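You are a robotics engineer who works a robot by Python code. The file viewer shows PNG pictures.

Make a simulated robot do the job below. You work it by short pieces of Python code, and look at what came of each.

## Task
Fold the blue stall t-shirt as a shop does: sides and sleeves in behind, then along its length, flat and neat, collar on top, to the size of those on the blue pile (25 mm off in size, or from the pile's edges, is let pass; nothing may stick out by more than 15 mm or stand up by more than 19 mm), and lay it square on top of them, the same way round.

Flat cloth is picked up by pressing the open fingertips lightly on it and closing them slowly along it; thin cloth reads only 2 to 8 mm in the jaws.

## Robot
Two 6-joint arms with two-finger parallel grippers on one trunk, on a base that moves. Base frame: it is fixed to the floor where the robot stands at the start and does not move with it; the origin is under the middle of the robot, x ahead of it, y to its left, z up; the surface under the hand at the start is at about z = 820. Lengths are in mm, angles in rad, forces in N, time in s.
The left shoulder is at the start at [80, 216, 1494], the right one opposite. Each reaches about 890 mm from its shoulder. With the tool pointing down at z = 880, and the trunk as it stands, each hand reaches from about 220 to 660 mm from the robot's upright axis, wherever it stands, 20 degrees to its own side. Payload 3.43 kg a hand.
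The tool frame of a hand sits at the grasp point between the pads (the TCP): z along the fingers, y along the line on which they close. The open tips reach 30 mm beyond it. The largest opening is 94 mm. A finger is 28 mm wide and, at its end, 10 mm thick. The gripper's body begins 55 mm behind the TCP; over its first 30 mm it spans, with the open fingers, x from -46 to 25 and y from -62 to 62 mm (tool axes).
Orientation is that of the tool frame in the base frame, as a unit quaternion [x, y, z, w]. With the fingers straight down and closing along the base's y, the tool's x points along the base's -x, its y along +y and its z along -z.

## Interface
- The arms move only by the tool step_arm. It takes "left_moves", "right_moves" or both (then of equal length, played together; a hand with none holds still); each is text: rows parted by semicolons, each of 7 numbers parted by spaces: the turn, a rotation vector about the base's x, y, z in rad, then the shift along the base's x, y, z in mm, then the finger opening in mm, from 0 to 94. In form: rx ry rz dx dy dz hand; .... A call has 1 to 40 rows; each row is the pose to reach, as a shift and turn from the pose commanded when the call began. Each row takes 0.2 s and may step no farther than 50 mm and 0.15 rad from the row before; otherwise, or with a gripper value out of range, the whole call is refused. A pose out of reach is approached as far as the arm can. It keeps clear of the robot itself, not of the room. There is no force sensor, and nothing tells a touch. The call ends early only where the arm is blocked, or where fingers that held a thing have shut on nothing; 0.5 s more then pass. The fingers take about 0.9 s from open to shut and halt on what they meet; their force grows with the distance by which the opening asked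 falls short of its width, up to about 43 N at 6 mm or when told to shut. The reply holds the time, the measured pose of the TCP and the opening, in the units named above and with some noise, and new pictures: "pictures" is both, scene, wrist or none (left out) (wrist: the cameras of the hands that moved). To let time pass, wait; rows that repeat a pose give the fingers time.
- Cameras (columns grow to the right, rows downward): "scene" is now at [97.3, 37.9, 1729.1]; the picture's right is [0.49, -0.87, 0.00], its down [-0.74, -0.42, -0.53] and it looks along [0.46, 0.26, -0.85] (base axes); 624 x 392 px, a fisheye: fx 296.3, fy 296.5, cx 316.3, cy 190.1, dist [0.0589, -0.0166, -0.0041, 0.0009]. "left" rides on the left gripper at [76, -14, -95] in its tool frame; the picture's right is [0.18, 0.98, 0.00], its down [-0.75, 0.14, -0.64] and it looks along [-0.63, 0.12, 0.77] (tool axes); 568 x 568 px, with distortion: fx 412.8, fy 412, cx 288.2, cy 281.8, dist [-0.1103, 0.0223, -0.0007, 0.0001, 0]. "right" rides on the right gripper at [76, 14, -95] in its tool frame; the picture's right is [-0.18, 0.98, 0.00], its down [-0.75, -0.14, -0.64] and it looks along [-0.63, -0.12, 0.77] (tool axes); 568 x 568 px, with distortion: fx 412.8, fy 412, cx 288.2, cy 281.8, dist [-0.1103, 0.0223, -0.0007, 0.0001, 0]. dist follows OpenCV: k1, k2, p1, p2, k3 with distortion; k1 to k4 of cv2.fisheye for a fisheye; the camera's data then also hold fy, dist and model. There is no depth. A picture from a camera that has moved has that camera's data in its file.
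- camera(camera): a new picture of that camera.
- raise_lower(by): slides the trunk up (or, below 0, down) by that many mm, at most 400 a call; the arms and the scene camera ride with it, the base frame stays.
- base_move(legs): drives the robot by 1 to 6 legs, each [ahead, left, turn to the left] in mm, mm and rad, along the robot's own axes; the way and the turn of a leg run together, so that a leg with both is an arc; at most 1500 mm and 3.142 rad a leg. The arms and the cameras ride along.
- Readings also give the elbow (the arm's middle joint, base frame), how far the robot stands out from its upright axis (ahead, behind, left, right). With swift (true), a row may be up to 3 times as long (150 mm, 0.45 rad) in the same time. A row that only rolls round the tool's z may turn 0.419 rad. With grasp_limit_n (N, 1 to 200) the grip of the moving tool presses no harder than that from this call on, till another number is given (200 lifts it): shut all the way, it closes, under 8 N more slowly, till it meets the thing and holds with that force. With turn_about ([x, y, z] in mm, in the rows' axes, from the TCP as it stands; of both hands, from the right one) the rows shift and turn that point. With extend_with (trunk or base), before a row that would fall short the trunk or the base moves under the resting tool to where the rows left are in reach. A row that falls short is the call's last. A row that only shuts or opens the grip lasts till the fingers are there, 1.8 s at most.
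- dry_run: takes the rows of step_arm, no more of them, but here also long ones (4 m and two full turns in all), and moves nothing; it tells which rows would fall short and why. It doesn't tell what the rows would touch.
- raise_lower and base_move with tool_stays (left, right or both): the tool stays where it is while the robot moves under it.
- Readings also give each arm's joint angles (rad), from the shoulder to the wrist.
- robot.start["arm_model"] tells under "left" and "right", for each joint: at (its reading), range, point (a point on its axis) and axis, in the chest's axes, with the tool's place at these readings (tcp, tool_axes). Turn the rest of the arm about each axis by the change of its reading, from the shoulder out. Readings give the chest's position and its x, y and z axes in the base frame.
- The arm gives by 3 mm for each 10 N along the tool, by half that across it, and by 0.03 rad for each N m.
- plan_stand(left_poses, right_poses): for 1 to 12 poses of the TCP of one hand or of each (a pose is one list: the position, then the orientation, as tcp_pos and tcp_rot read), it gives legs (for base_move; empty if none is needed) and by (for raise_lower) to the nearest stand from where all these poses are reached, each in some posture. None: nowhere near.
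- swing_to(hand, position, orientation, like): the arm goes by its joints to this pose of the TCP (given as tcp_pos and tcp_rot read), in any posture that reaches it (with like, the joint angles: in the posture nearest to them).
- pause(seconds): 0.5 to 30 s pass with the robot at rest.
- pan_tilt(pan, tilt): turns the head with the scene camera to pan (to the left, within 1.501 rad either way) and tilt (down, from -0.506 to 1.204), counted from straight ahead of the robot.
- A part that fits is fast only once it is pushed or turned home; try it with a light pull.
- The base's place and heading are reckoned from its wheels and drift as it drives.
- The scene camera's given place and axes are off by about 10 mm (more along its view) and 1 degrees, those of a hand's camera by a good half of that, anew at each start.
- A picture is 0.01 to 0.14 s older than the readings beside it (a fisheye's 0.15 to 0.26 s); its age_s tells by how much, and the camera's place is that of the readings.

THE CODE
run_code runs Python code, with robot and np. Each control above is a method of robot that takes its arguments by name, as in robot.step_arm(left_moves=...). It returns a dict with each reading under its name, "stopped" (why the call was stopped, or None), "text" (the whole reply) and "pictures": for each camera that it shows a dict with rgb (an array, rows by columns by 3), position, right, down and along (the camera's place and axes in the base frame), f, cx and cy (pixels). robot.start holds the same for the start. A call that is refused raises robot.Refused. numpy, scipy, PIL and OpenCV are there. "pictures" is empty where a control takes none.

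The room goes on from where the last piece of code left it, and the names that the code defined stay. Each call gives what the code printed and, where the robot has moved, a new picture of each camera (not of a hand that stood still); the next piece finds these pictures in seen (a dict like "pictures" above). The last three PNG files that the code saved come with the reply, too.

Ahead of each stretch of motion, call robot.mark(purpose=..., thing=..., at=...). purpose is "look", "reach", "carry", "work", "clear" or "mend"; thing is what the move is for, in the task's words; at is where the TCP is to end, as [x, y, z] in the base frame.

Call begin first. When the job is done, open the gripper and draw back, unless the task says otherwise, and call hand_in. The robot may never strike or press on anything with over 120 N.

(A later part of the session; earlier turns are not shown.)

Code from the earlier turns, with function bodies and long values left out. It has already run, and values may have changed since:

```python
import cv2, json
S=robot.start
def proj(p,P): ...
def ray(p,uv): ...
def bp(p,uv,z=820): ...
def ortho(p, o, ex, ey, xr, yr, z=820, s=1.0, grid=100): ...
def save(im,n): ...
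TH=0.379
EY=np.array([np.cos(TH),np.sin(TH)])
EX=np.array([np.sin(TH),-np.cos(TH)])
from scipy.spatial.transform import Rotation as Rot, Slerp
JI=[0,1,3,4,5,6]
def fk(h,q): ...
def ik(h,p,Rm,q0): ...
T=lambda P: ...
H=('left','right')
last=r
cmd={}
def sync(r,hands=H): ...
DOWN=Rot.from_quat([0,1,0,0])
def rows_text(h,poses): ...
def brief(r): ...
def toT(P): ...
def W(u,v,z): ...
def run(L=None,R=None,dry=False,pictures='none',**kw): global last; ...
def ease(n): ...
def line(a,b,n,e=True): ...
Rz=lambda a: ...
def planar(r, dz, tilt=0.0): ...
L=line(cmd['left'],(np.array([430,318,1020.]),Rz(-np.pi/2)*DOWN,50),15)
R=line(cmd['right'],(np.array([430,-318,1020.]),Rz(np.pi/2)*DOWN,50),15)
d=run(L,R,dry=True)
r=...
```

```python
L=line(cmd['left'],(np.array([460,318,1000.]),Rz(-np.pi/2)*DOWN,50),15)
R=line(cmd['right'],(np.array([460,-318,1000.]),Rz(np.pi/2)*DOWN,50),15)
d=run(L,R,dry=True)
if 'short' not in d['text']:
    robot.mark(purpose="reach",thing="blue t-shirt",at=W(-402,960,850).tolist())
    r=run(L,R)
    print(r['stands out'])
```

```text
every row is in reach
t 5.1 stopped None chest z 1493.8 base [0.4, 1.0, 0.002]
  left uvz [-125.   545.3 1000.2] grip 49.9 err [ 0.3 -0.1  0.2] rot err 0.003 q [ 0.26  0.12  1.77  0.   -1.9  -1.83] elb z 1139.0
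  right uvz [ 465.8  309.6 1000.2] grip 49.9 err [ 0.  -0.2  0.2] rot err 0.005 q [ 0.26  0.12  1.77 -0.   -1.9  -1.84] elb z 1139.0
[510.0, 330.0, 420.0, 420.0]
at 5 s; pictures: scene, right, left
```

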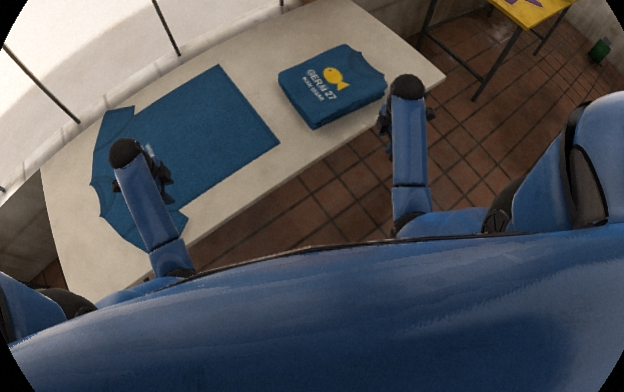

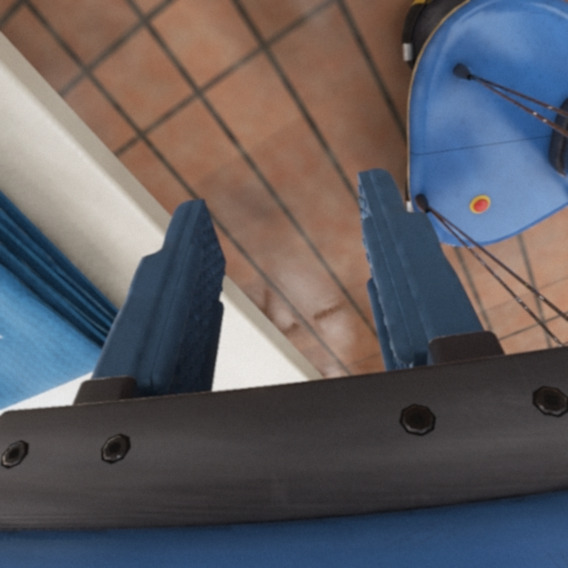

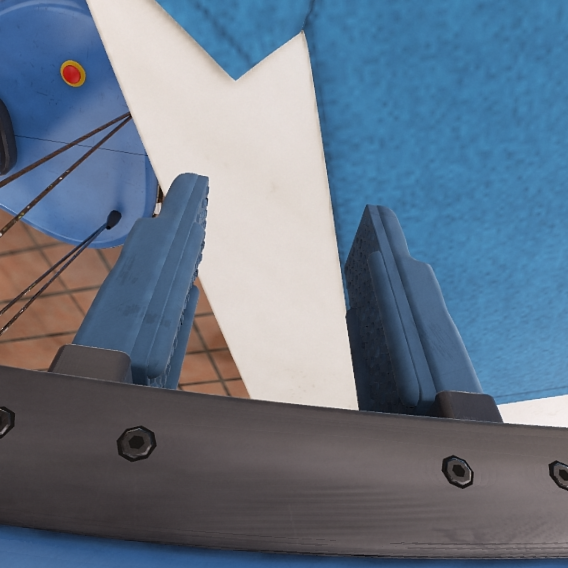

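```python
def tri(obs):
    A=np.zeros((3,3));b=np.zeros(3);ds=[]
    for p,uv in obs:
        d=ray(p,[uv])[0]; M=np.eye(3)-np.outer(d,d); A+=M; b+=M@p['position']; ds.append((p['position'],M))
    X=np.linalg.solve(A,b); return X,[round(float(np.linalg.norm(M@(X-o))),1) for o,M in ds]
l1,r1,sc2=seen['left'],seen['right'],seen['scene']; l0,r0=S['pictures']['left'],S['pictures']['right']
print('anchor R',tri([(r1,(462,71)),(l1,(113,217))]))
print('button',tri([(r1,(480,204)),(l1,(72,73))]))
def plane(p,a,b):
    d=ray(p,[a,b]); n=np.cross(d[0],d[1]); return n/np.linalg.norm(n),p['position']
def line3(pl1,pl2,zs):
    for z in zs:
        A=np.array([pl1[0],pl2[0],[0,0,1]]); print('  ',np.linalg.solve(A,[pl1[0]@pl1[1],pl2[0]@pl2[1],z]).round())
print('rods')
for pa,pb in [(plane(r1,(470,77),(567,116)),plane(l1,(105,228),(0,308))),(plane(r1,(470,77),(567,133)),plane(l1,(105,228),(0,335))),(plane(r1,(430,210),(567,322)),plane(l1,(128,114),(0,187))),(plane(r1,(430,210),(560,340)),plane(l1,(128,118),(0,237)))]:
    line3(pa,pb,[300,600,820]); print()
print('armpit',tri([(l0,(314,310)),(l1,(303,31))]))
print('sleeve corner',tri([(l0,(289,278)),(l1,(235,80))]))
save(ortho(sc2,(0,0),EX,EY,(-600,900),(400,1300),s=1.0),'o0.png')
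save(ortho(l1,(0,0),EX,EY,(-300,400),(400,1000),s=1.5,grid=50),'o1.png')
save(np.hstack([cv2.resize(l0['rgb'][230:340,250:360],None,fx=6,fy=6,interpolation=cv2.INTER_CUBIC),cv2.resize(l1['rgb'][0:110,210:320],None,fx=6,fy=6,interpolation=cv2.INTER_CUBIC)]),'c.png')
```

```text
anchor R (array([ 143.68839809, -165.28269804,  267.66244746]), [9.2, 9.2])
button (array([ 77.27781939, 146.22355553, 255.7261478 ]), [9.1, 9.1])
rods
   [ 144. -160.  300.]
   [  58. -148.  600.]
   [  -5. -139.  820.]

   [ 142. -158.  300.]
   [  99. -143.  600.]
   [  67. -133.  820.]

   [216. 115. 300.]
   [133. 103. 600.]
   [ 73.  94. 820.]

   [216. 116. 300.]
   [172.  87. 600.]
   [140.  66. 820.]

armpit (array([462.50697009, 357.60145478, 824.61880212]), [3.6, 3.6])
sleeve corner (array([426.37736212, 323.82456189, 824.67236224]), [2.3, 2.3])
at 5 s; pictures: o0.png, o1.png, c.png
```

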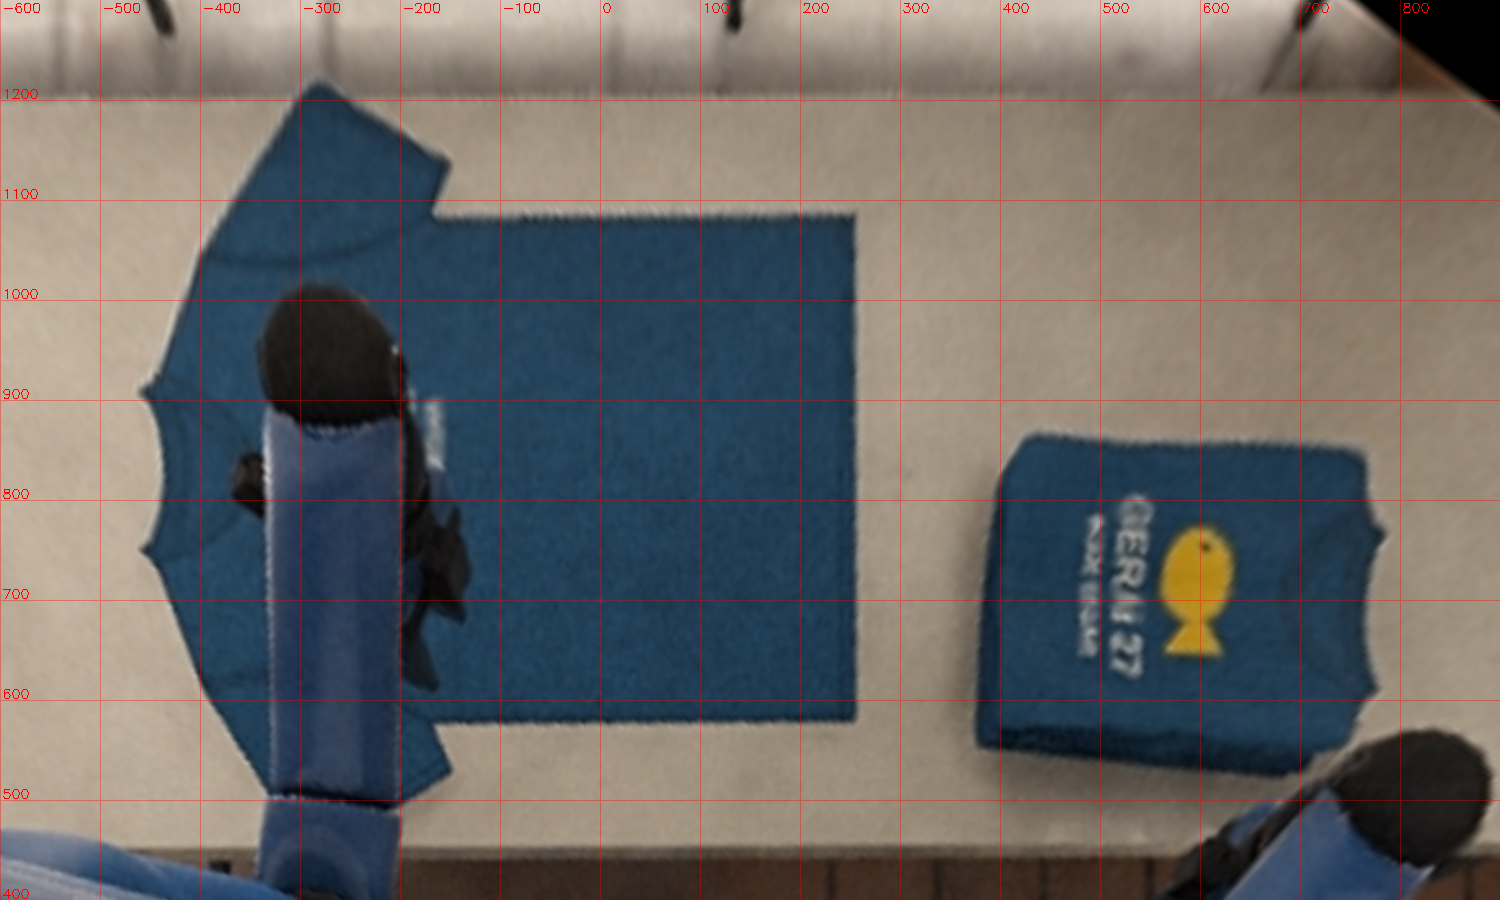

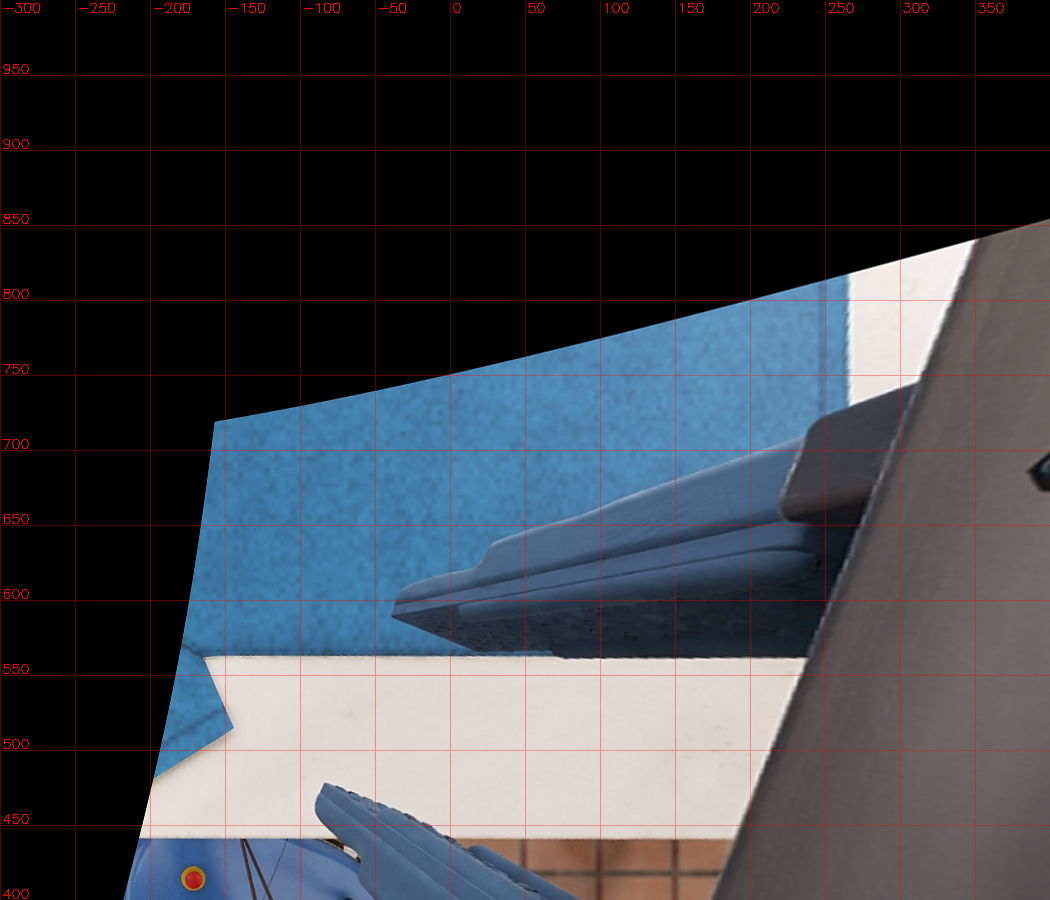

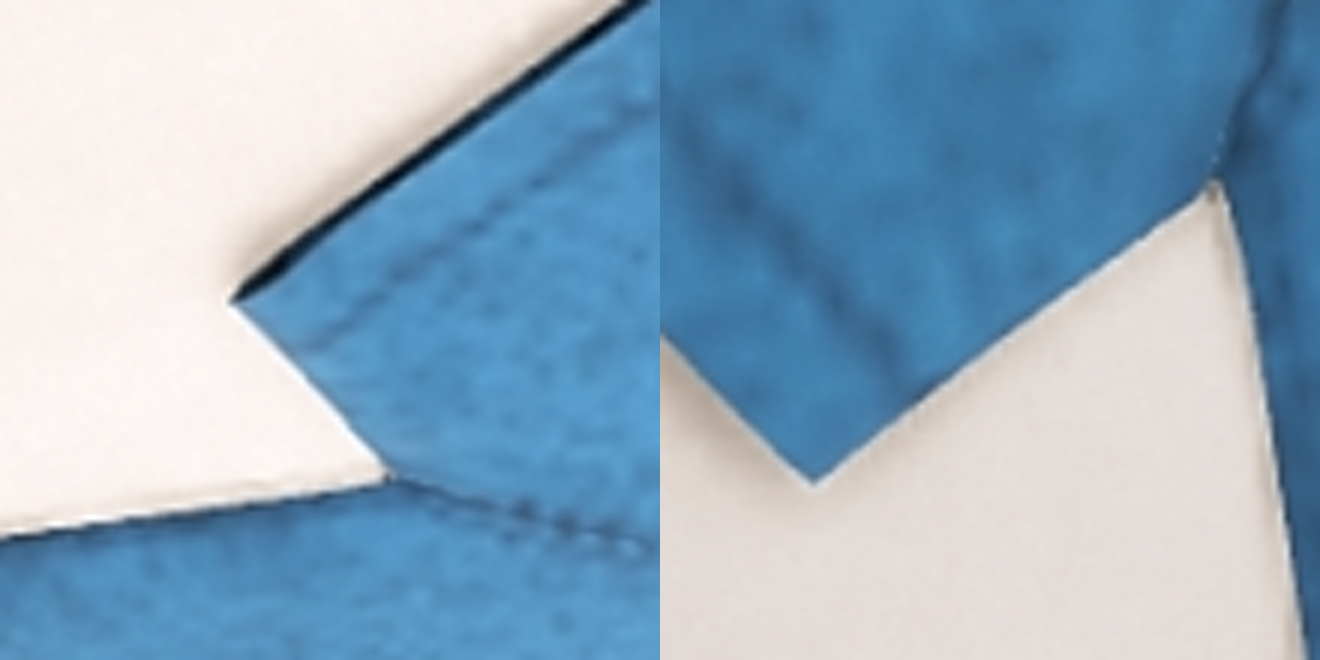

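```python
def leg_to(u,v,head):
    x,y,h=last['robot x, y, heading']; d=W(u,v,0)[:2]-[x,y]; th=head-h
    a=-(h+th/2); d=np.array([[np.cos(a),-np.sin(a)],[np.sin(a),np.cos(a)]])@d
    if abs(th)>1e-3: d*= (th/2)/np.sin(th/2)
    return [round(float(d[0]),1),round(float(d[1]),1),round(float(th),4)]
lg=leg_to(-83,250,TH); print(lg)
robot.mark(purpose="reach",thing="blue t-shirt",at=W(-402,956,850).tolist())
r=robot.base_move(legs=[lg]); last=r; sync(r); brief(r); print(r['text'])
print(toT(np.array(r['robot x, y, heading'][:2])))
robot.mark(purpose="look",thing="blue t-shirt",at=r['left_tcp_pos'])
r=robot.pan_tilt(pan=0,tilt=0.95); last=r
sc3=r['pictures']['scene']
save(ortho(sc3,(0,0),EX,EY,(-600,900),(400,1300),s=1.0),'o0.png')
l2=robot.camera(camera='left')['pictures']['left']; r2=robot.camera(camera='right')['pictures']['right']
save(ortho(l2,(0,0),EX,EY,(-550,150),(400,1100),s=1.5,grid=50,z=822),'o1.png')
save(ortho(r2,(0,0),EX,EY,(-300,400),(400,1100),s=1.5,grid=50,z=822),'o2.png')
```

```text
[230.8, 128.2, 0.377]
t 8.0 stopped None chest z 1493.8 base [201.1, 169.5, 0.374]
  left uvz [-400.2  710.1 1001. ] grip 49.9 err [0. 0. 0.] rot err 0.000 q [ 0.26  0.12  1.77  0.   -1.9  -1.83] elb z 1139.0
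  right uvz [ 235.8  708.4 1000.3] grip 49.9 err [0. 0. 0.] rot err 0.000 q [ 0.26  0.12  1.78  0.   -1.9  -1.84] elb z 1139.0
t: 8.0
left_tcp_pos: [511.6, 634.5, 1001.0]
left_tcp_rot: [0.56, 0.829, 0.001, 0.001]
left_grip_width: 49.9
left_joint angles: [0.262, 0.122, 0.0, 1.773, 0.0, -1.897, -1.827]
left_elbow: [261.0, 449.0, 1139.0]
right_tcp_pos: [745.4, 43.1, 1000.3]
right_tcp_rot: [0.828, -0.561, -0.001, -0.001]
right_grip_width: 49.9
right_joint angles: [0.264, 0.122, 0.0, 1.775, 0.0, -1.897, -1.838]
right_elbow: [435.0, 9.0, 1139.0]
trunk travel left (down, up): [-825.0, 15.0]
robot x, y, heading: [201.1, 169.5, 0.374]
stands out: [510.0, 390.0, 420.0, 420.0]
chest position: [200.4, 168.9, 1493.8]
chest axes: [[0.9297, 0.3684, 0.0011], [-0.3684, 0.9297, 0.001], [-0.0006, -0.0013, 1.0]]
head pan, tilt: [-0.25, 1.199]
[-83.06613336 249.54253643]
at 9 s; pictures: scene, right, left, o0.png, o1.png, o2.png
```

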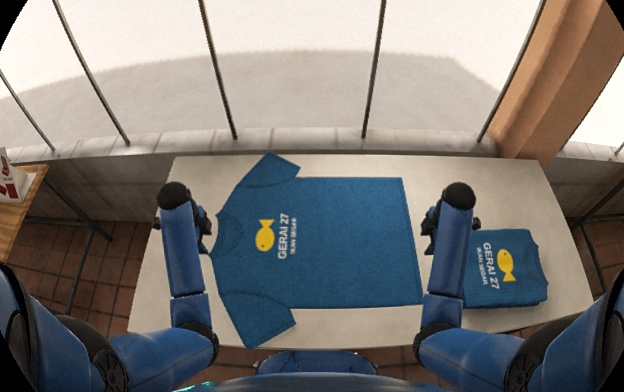

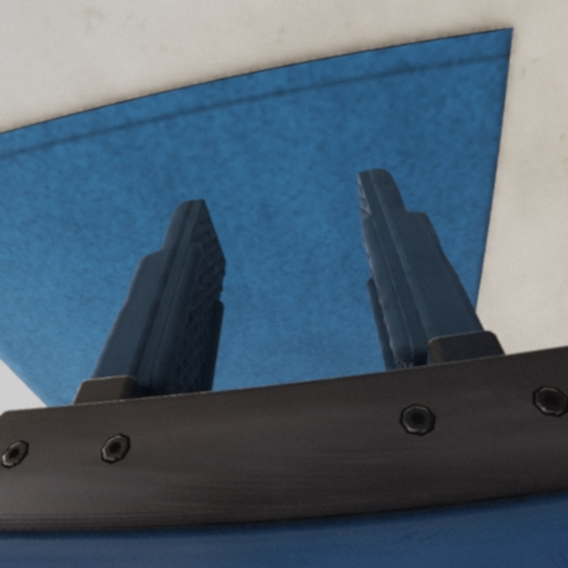

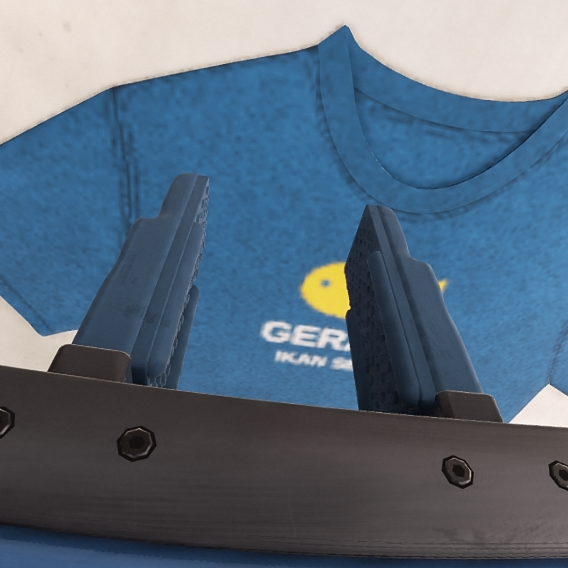

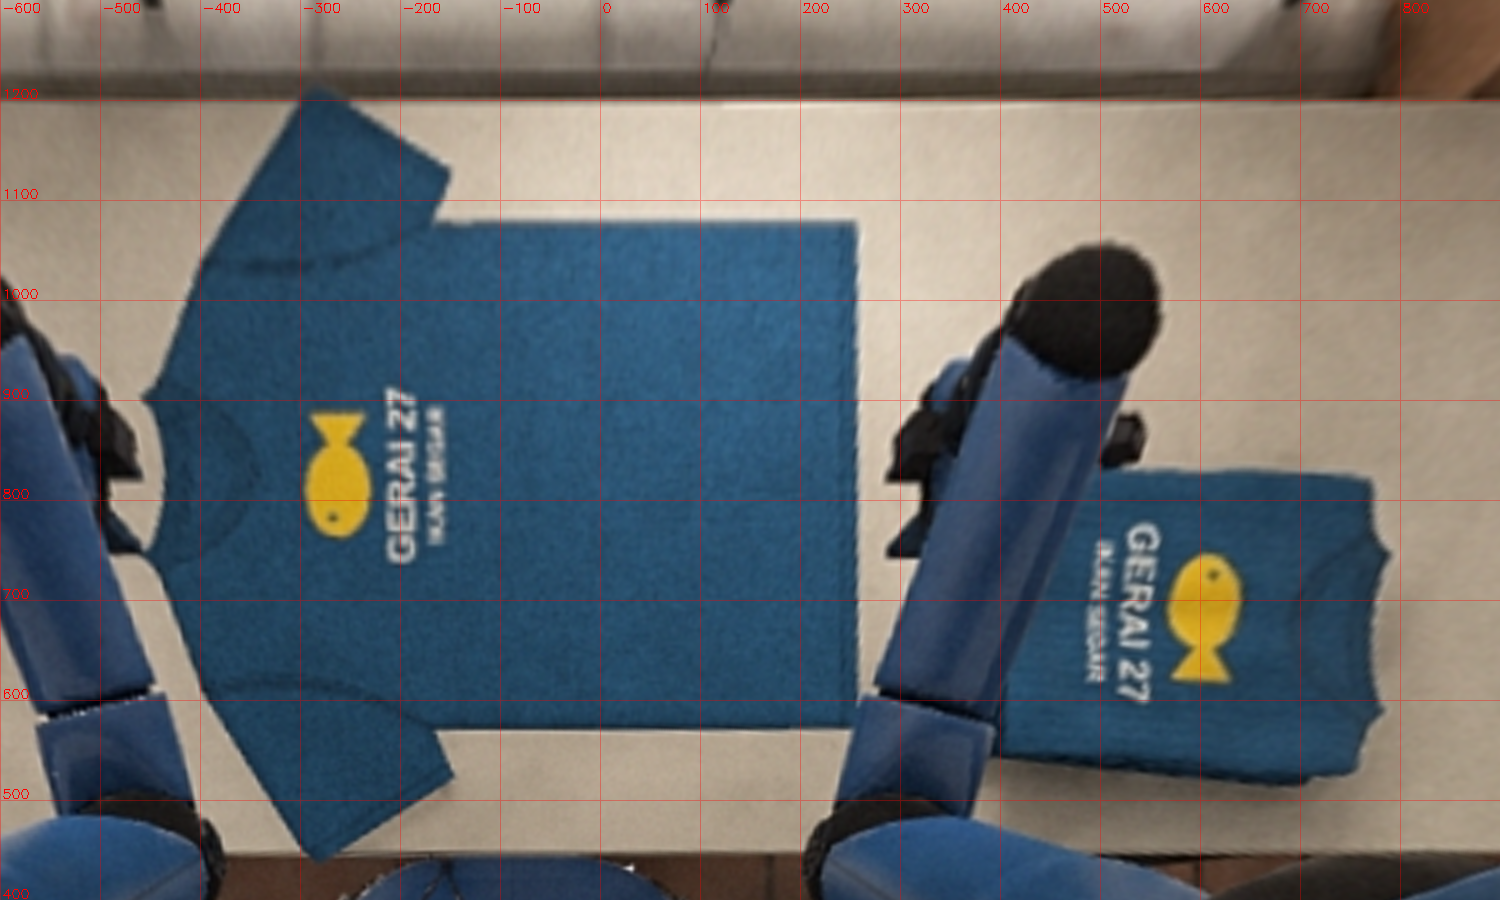

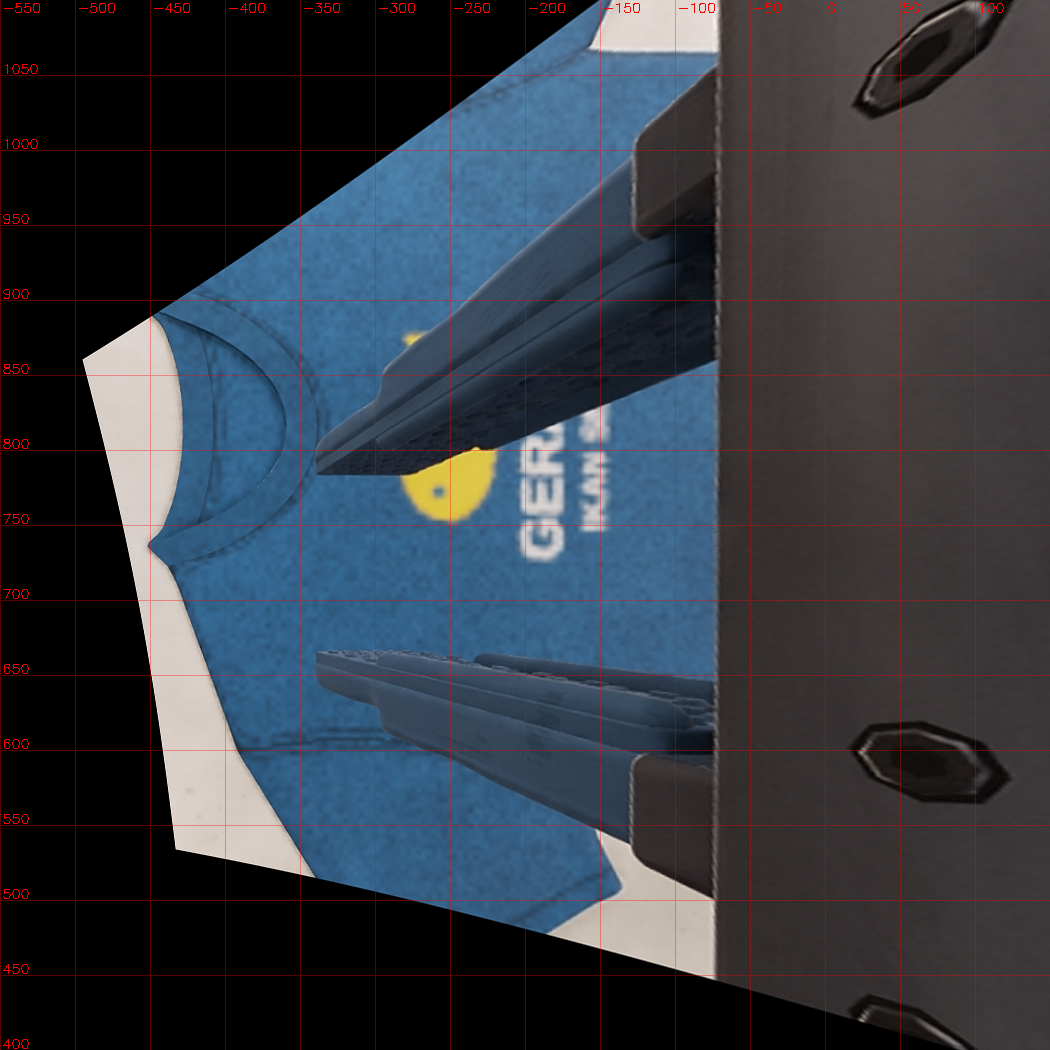

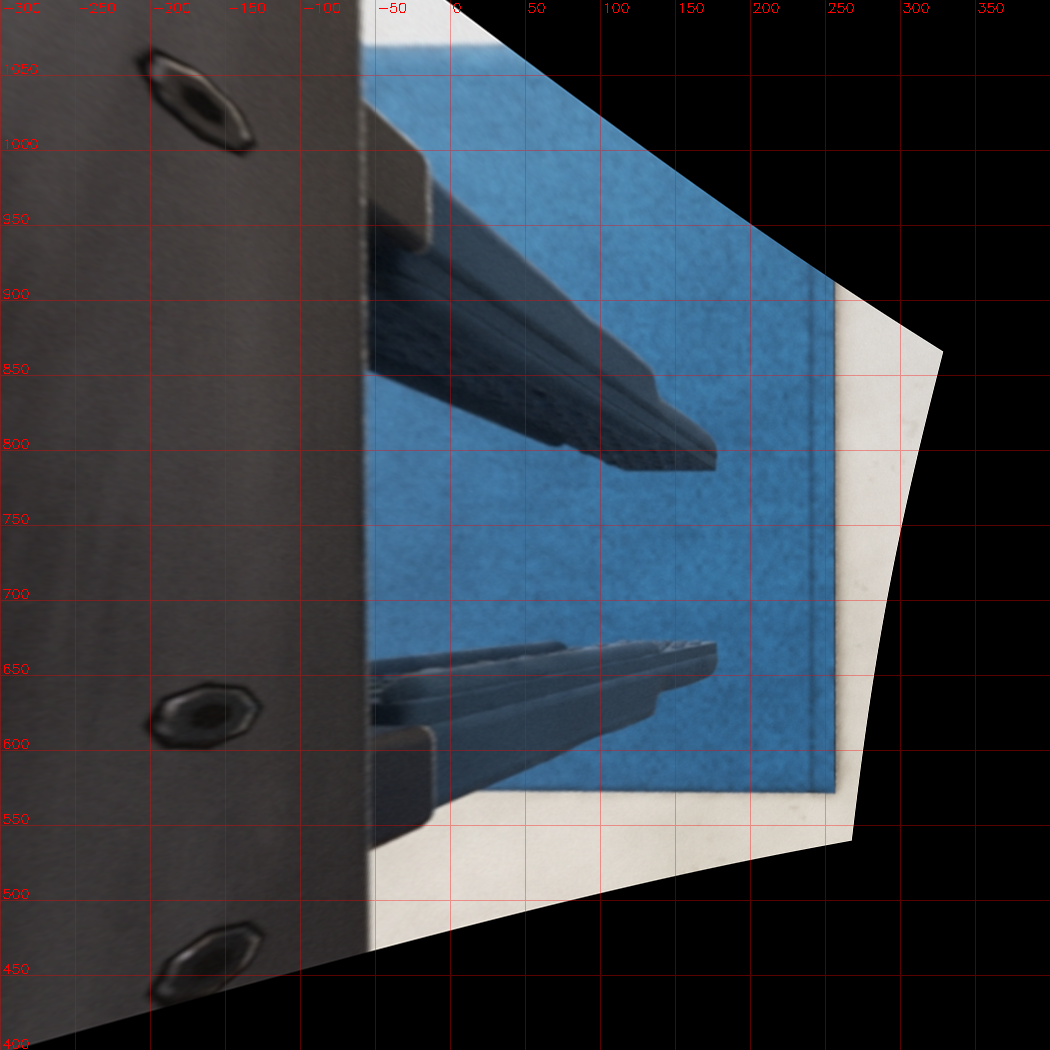

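```python
def ori(yaw,tilt=0.,side=0.):
    # yaw from the robot-square default; tilt: fingers toward +v; side: fingers toward +u
    ex3=np.r_[EX,0]; ey3=np.r_[EY,0]
    return Rot.from_rotvec(ex3*tilt)*Rot.from_rotvec(-ey3*side)*Rz(TH+yaw)*DOWN
print(ori(0,0.3).apply([0,0,1])[:2]@EY, ori(0,0,0.3).apply([0,0,1])[:2]@EX)
YL,YR=-np.pi/2,np.pi/2
uL,uR,vG=-397,236,957
def arc_to(h,u,v,z,Rr,g,n):
    a=cmd[h]; P=line(a,(W(u,v,z),Rr,g),n); ts=ease(n)
    return [(np.r_[p[:2],a[0][2]+(z-a[0][2])*t**2],R,gg) for (p,R,gg),t in zip(P,ts)]
L=arc_to('left',uL,vG,1128,ori(YL),50,10); R=arc_to('right',uR,vG,1128,ori(YR),50,10)
d=run(L,R,dry=True)
if 'short' not in d['text']:
    robot.mark(purpose="reach",thing="blue t-shirt",at=W(uL,vG,850).tolist())
    r=run(L,R)
    r=robot.raise_lower(by=-235); last=r; sync(r); brief(r)
    l3=robot.camera(camera='left')['pictures']['left']; r3=robot.camera(camera='right')['pictures']['right']
    save(np.hstack([ortho(l3,(0,0),EX,EY,(-500,-250),(830,1080),s=3,grid=25,z=822),ortho(r3,(0,0),EX,EY,(80,330),(830,1080),s=3,grid=25,z=822)]),'o1.png')
```

```text
0.29552020666133966 0.29552020666133966
every row is in reach
t 12.0 stopped None chest z 1493.8 base [201.4, 169.9, 0.374]
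  left uvz [-398.3  958.4 1127.3] grip 49.9 err [ 0.8  1.7 -0.7] rot err 0.004 q [ 0.16  0.95  0.81  0.   -1.75 -1.72] elb z 1312.0
  right uvz [ 234.7  958.6 1127.6] grip 49.9 err [ 1.   1.8 -0.4] rot err 0.001 q [ 0.16  0.96  0.79  0.   -1.74 -1.74] elb z 1315.0
t 15.5 stopped None chest z 1258.3 base [201.4, 169.9, 0.374]
  left uvz [-398.4  958.5  893.4] grip 49.9 err [0. 0. 0.] rot err 0.000 q [ 0.16  0.95  0.8   0.   -1.75 -1.72] elb z 1077.0
  right uvz [235.7 958.3 894.2] grip 49.9 err [0. 0. 0.] rot err 0.000 q [ 0.16  0.96  0.79  0.   -1.75 -1.74] elb z 1079.0
at 16 s; pictures: scene, right, left, o1.png
```

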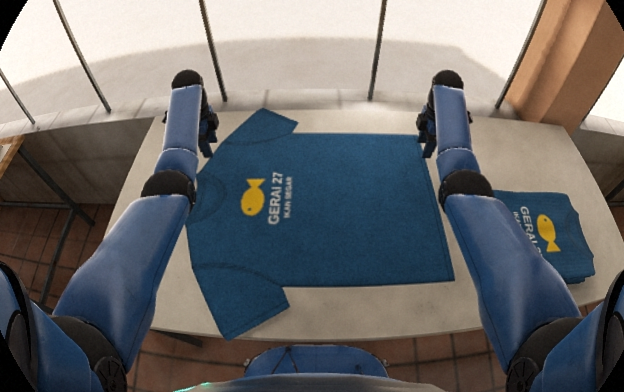

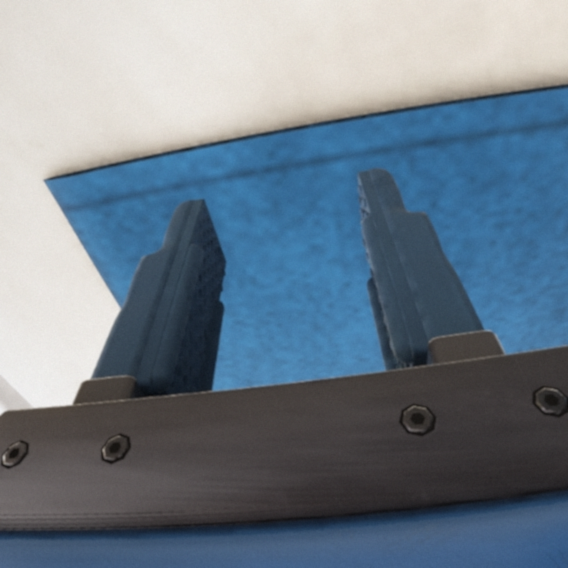

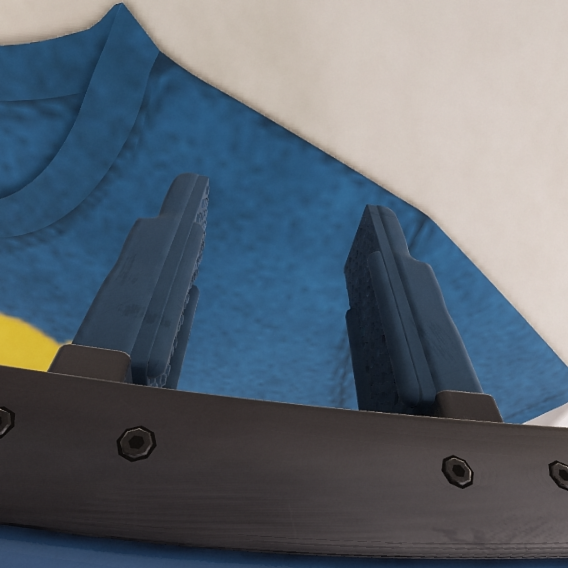

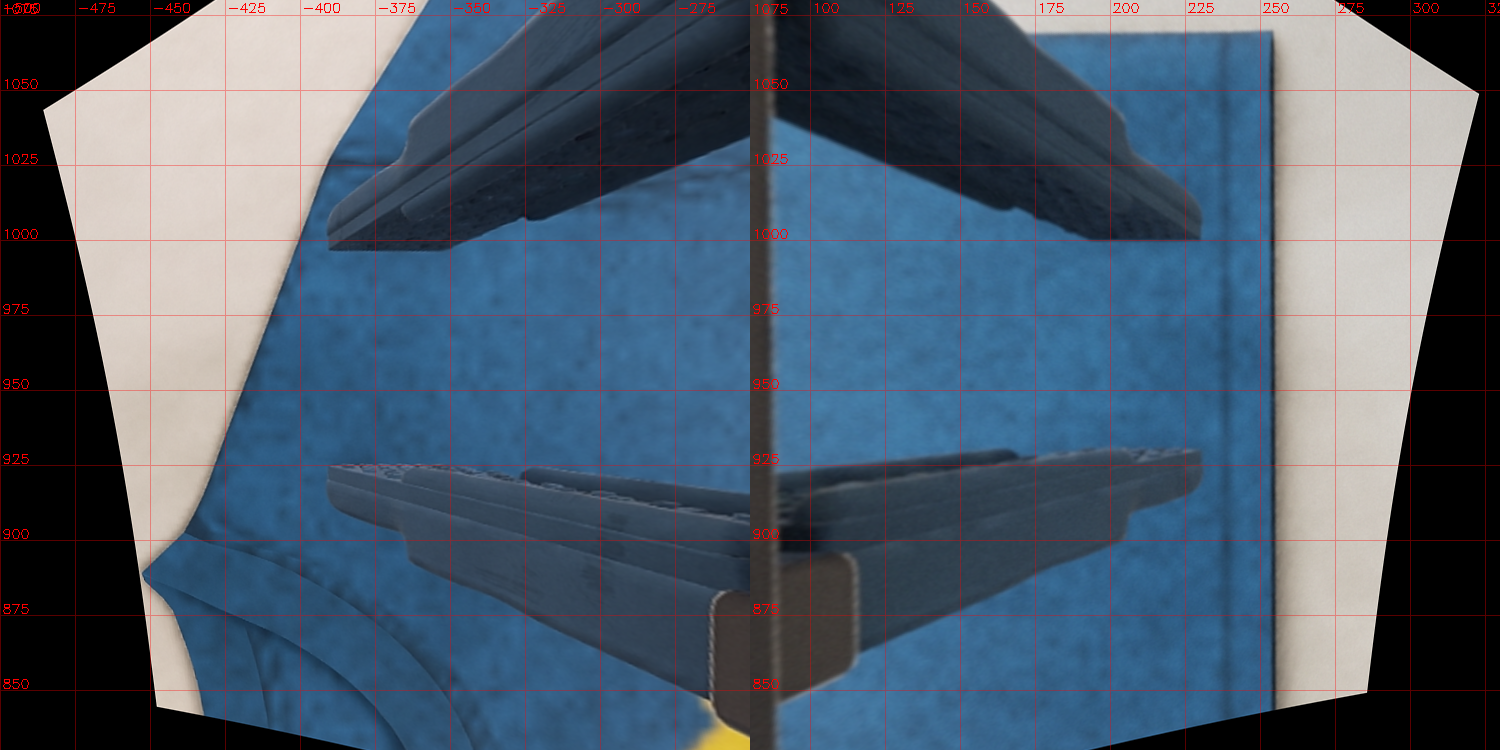

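```python
uL,uR=-398,236
L=line(cmd['left'],(W(uL,955,850),ori(YL),50),7); R=line(cmd['right'],(W(uR,957,850),ori(YR),50),7)
r=run(L,R)
```

```text
t 17.4 stopped None chest z 1258.5 base [201.5, 169.9, 0.374]
  left uvz [-397.5  954.6  852.2] grip 49.7 err [-0.2 -0.6  2.2] rot err 0.007 q [ 0.16  0.93  0.71  0.   -1.64 -1.73] elb z 1072.0
  right uvz [235.9 956.9 852.7] grip 49.9 err [-0.1  0.1  2.7] rot err 0.002 q [ 0.16  0.95  0.67 -0.   -1.62 -1.74] elb z 1079.0
at 17 s; pictures: scene, right, left
```

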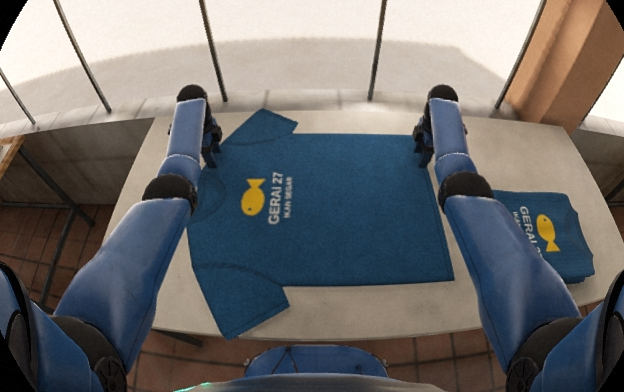

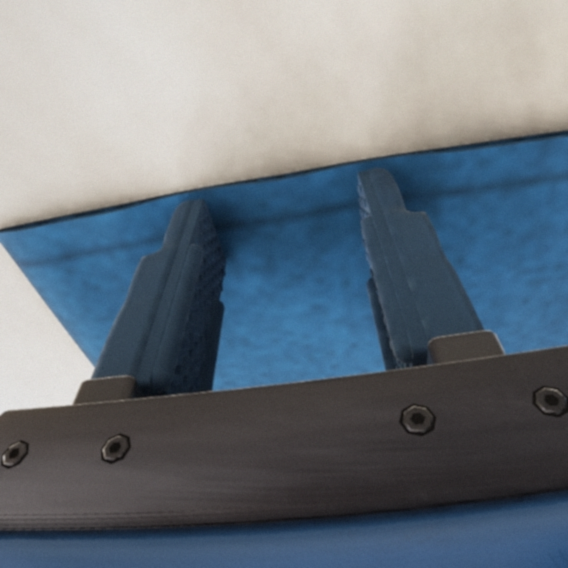

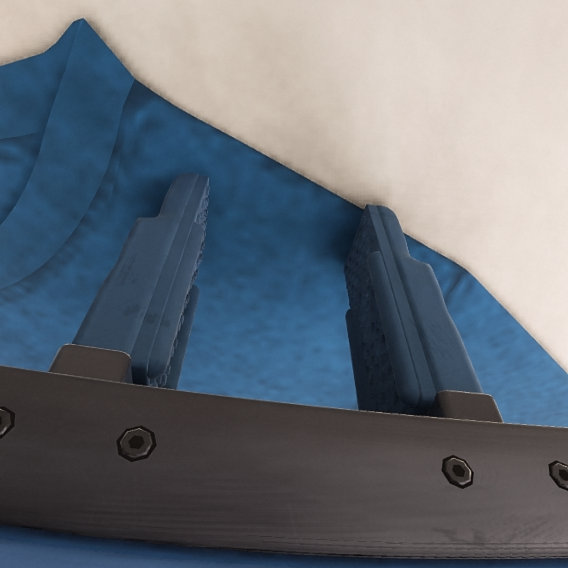

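```python
def grip_rows(h,g,n,hold=2):
    p,R,g0=cmd[h]; return [(p,R,g0+(g-g0)*min(1,(i+1)/n)) for i in range(n+hold)]
robot.mark(purpose="work",thing="blue t-shirt",at=cmd['left'][0].tolist())
r=run(grip_rows('left',0,10,1),grip_rows('right',0,10,1))
```

```text
t 27.8 stopped None chest z 1258.3 base [201.4, 169.9, 0.374]
  left uvz [-397.5  953.9  852.3] grip 3.4 err [-0.9 -0.9  2.3] rot err 0.007 q [ 0.16  0.93  0.72  0.   -1.64 -1.74] elb z 1070.0
  right uvz [235.8 956.7 852.7] grip 4.1 err [-0.3  0.1  2.7] rot err 0.006 q [ 0.16  0.95  0.67 -0.   -1.62 -1.74] elb z 1078.0
at 28 s; pictures: scene, right, left
```

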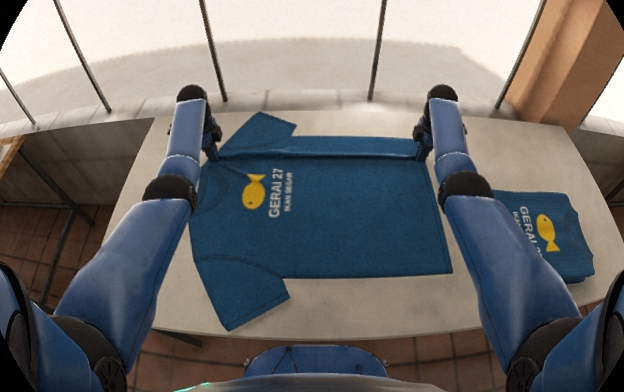

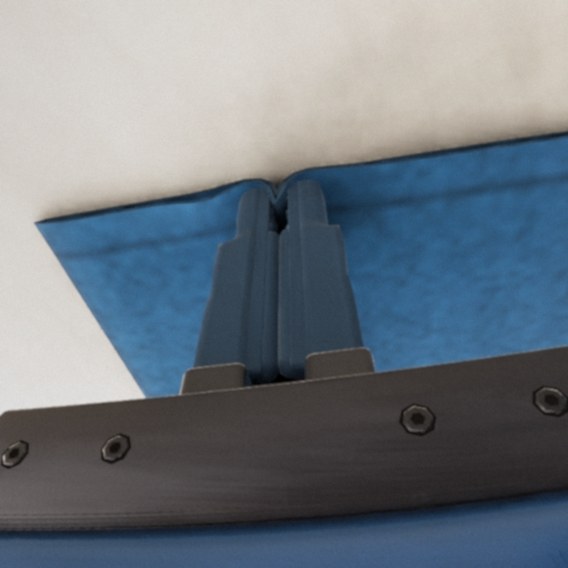

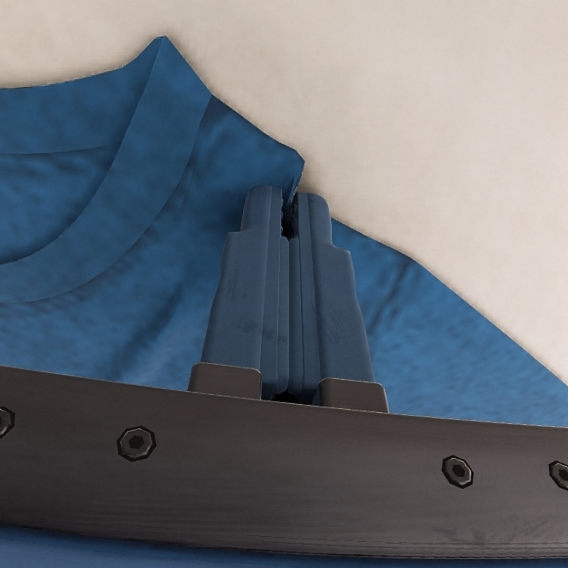

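```python
def zoom(p,box,f=6): 
    x0,y0,x1,y1=box; return cv2.resize(p['rgb'][y0:y1,x0:x1],None,fx=f,fy=f,interpolation=cv2.INTER_CUBIC)
def gam(im,g=0.6): return (255*(im/255.)**g).astype(np.uint8)
save(gam(np.hstack([zoom(seen['right'],(210,140,340,260)),zoom(seen['left'],(225,130,355,250))])),'c.png')
from scipy.interpolate import PchipInterpolator
def path(keys,n,e=True):
    # keys: rows of (u,v,z,yaw,tilt,side,grip); parametrised by index or given weights
    K=np.array(keys,float); d=np.linalg.norm(np.diff(K[:,:3],axis=0),axis=1)+200*np.linalg.norm(np.diff(K[:,3:6],axis=0),axis=1)+1e-3
    s=np.r_[0,np.cumsum(d)]/d.sum(); f=PchipInterpolator(s,K,axis=0)
    return f(ease(n) if e else np.arange(1,n+1)/n)
def poses(A): return [(W(*a[:3]),ori(*a[3:6]),float(np.clip(a[6],0,94))) for a in A]
def pair(A,uL,uR,dv=(0,0)):
    # A: rows of (v,z,tilt,grip)
    return poses([(uL,v+dv[0],z,YL,t,0,g) for v,z,t,g in A]),poses([(uR,v+dv[1],z,YR,t,0,g) for v,z,t,g in A])
A=path([(0,956,850,0,0,0,0),(0,957,900,0,0.05,0,0),(0,975,1010,0,0.45,0,0),(0,1000,1135,0,0.8,0,0)],16)[:,[1,2,4,6]]
L,R=pair(A,-398,237)
d=run(L,R,dry=True)
```

```text
every row is in reach
at 28 s; pictures: scene, c.png
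```

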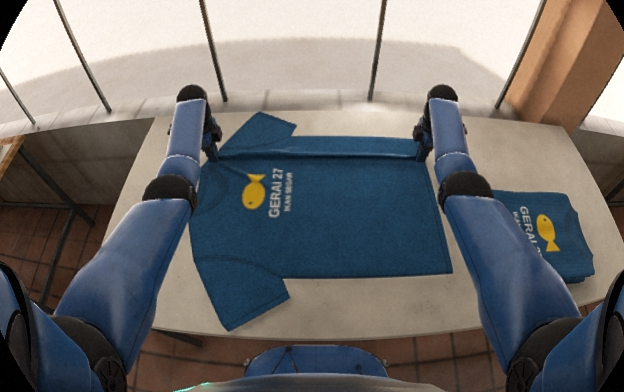

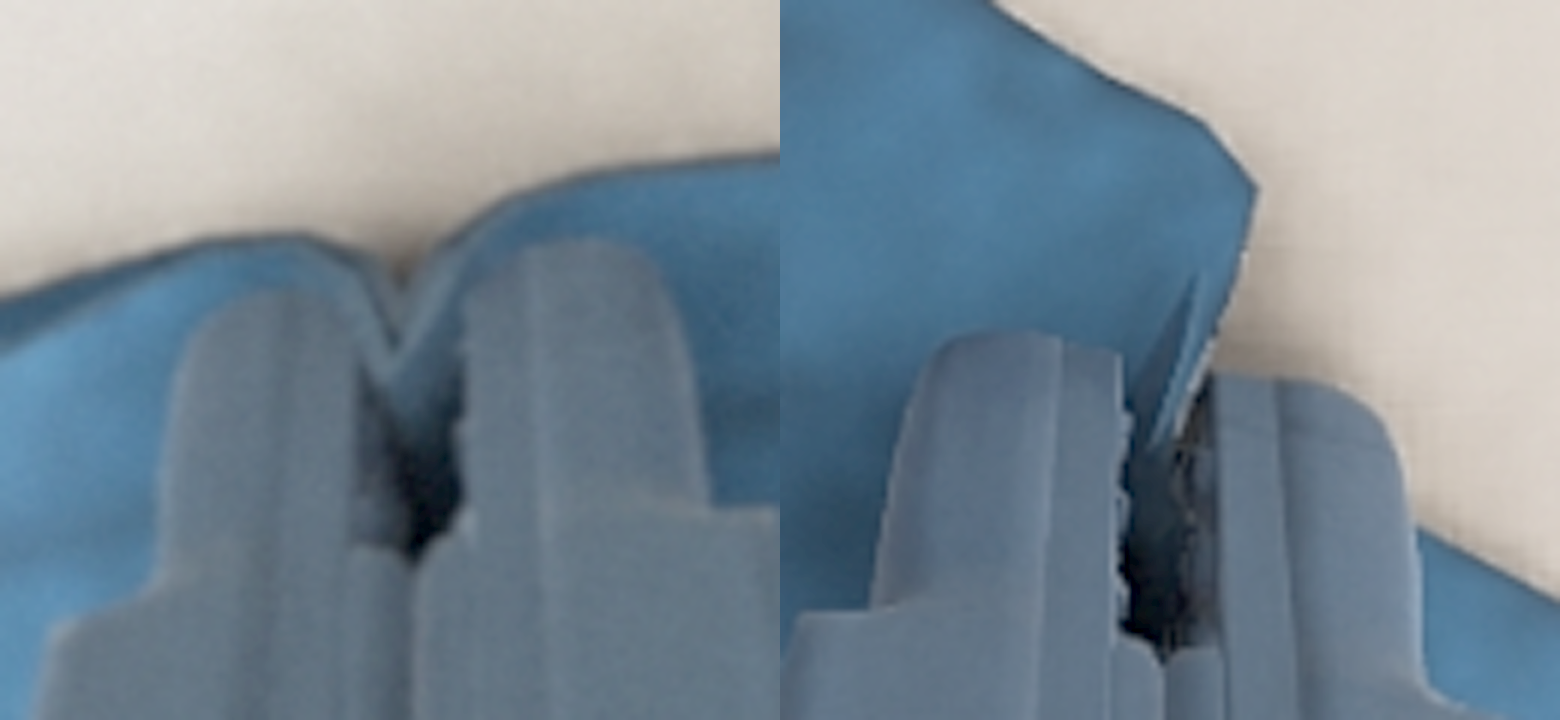

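```python
robot.mark(purpose="work",thing="blue t-shirt",at=W(-398,1000,1385).tolist())
r=run(L,R)
```

```text
t 31.4 stopped None chest z 1258.3 base [201.4, 169.9, 0.374]
  left uvz [-397.6  999.2 1133.8] grip 3.2 err [-0.6 -0.6 -1.2] rot err 0.004 q [ 0.19  0.87  1.59  0.14 -1.67 -1.69] elb z 1054.0
  right uvz [ 236.6  999.7 1133.5] grip 4.0 err [-0.4  0.3 -1.5] rot err 0.006 q [ 0.2   0.88  1.57  0.14 -1.67 -1.7 ] elb z 1056.0
at 31 s; pictures: scene, right, left
```

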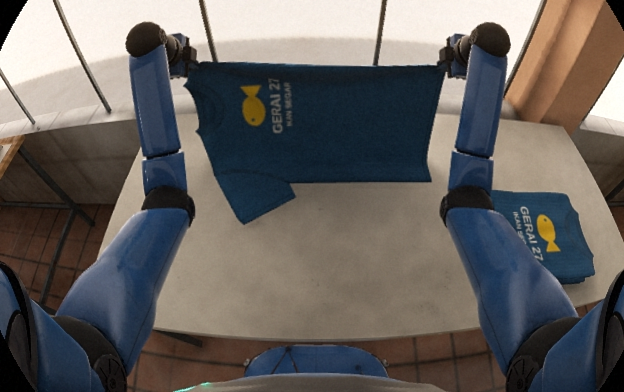

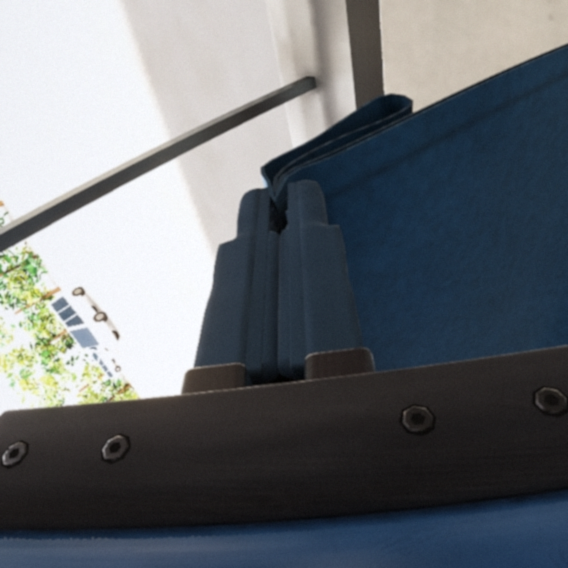

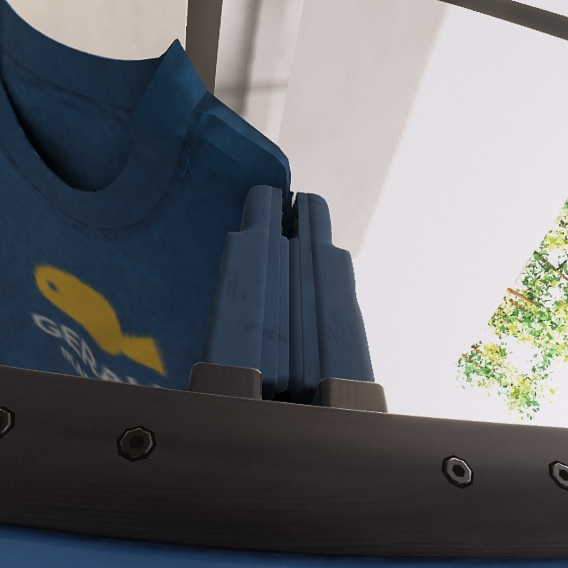

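```python
r=robot.raise_lower(by=245); last=r; sync(r); brief(r)
```

```text
t 39.1 stopped None chest z 1503.3 base [201.4, 169.9, 0.374]
  left uvz [-397.2 1000.7 1377.6] grip 3.2 err [0. 0. 0.] rot err 0.000 q [ 0.19  0.87  1.58  0.13 -1.67 -1.69] elb z 1299.0
  right uvz [ 236.2  999.9 1377.8] grip 4.0 err [0. 0. 0.] rot err 0.000 q [ 0.2   0.88  1.58  0.14 -1.67 -1.7 ] elb z 1300.0
at 39 s; pictures: scene, right, left
```

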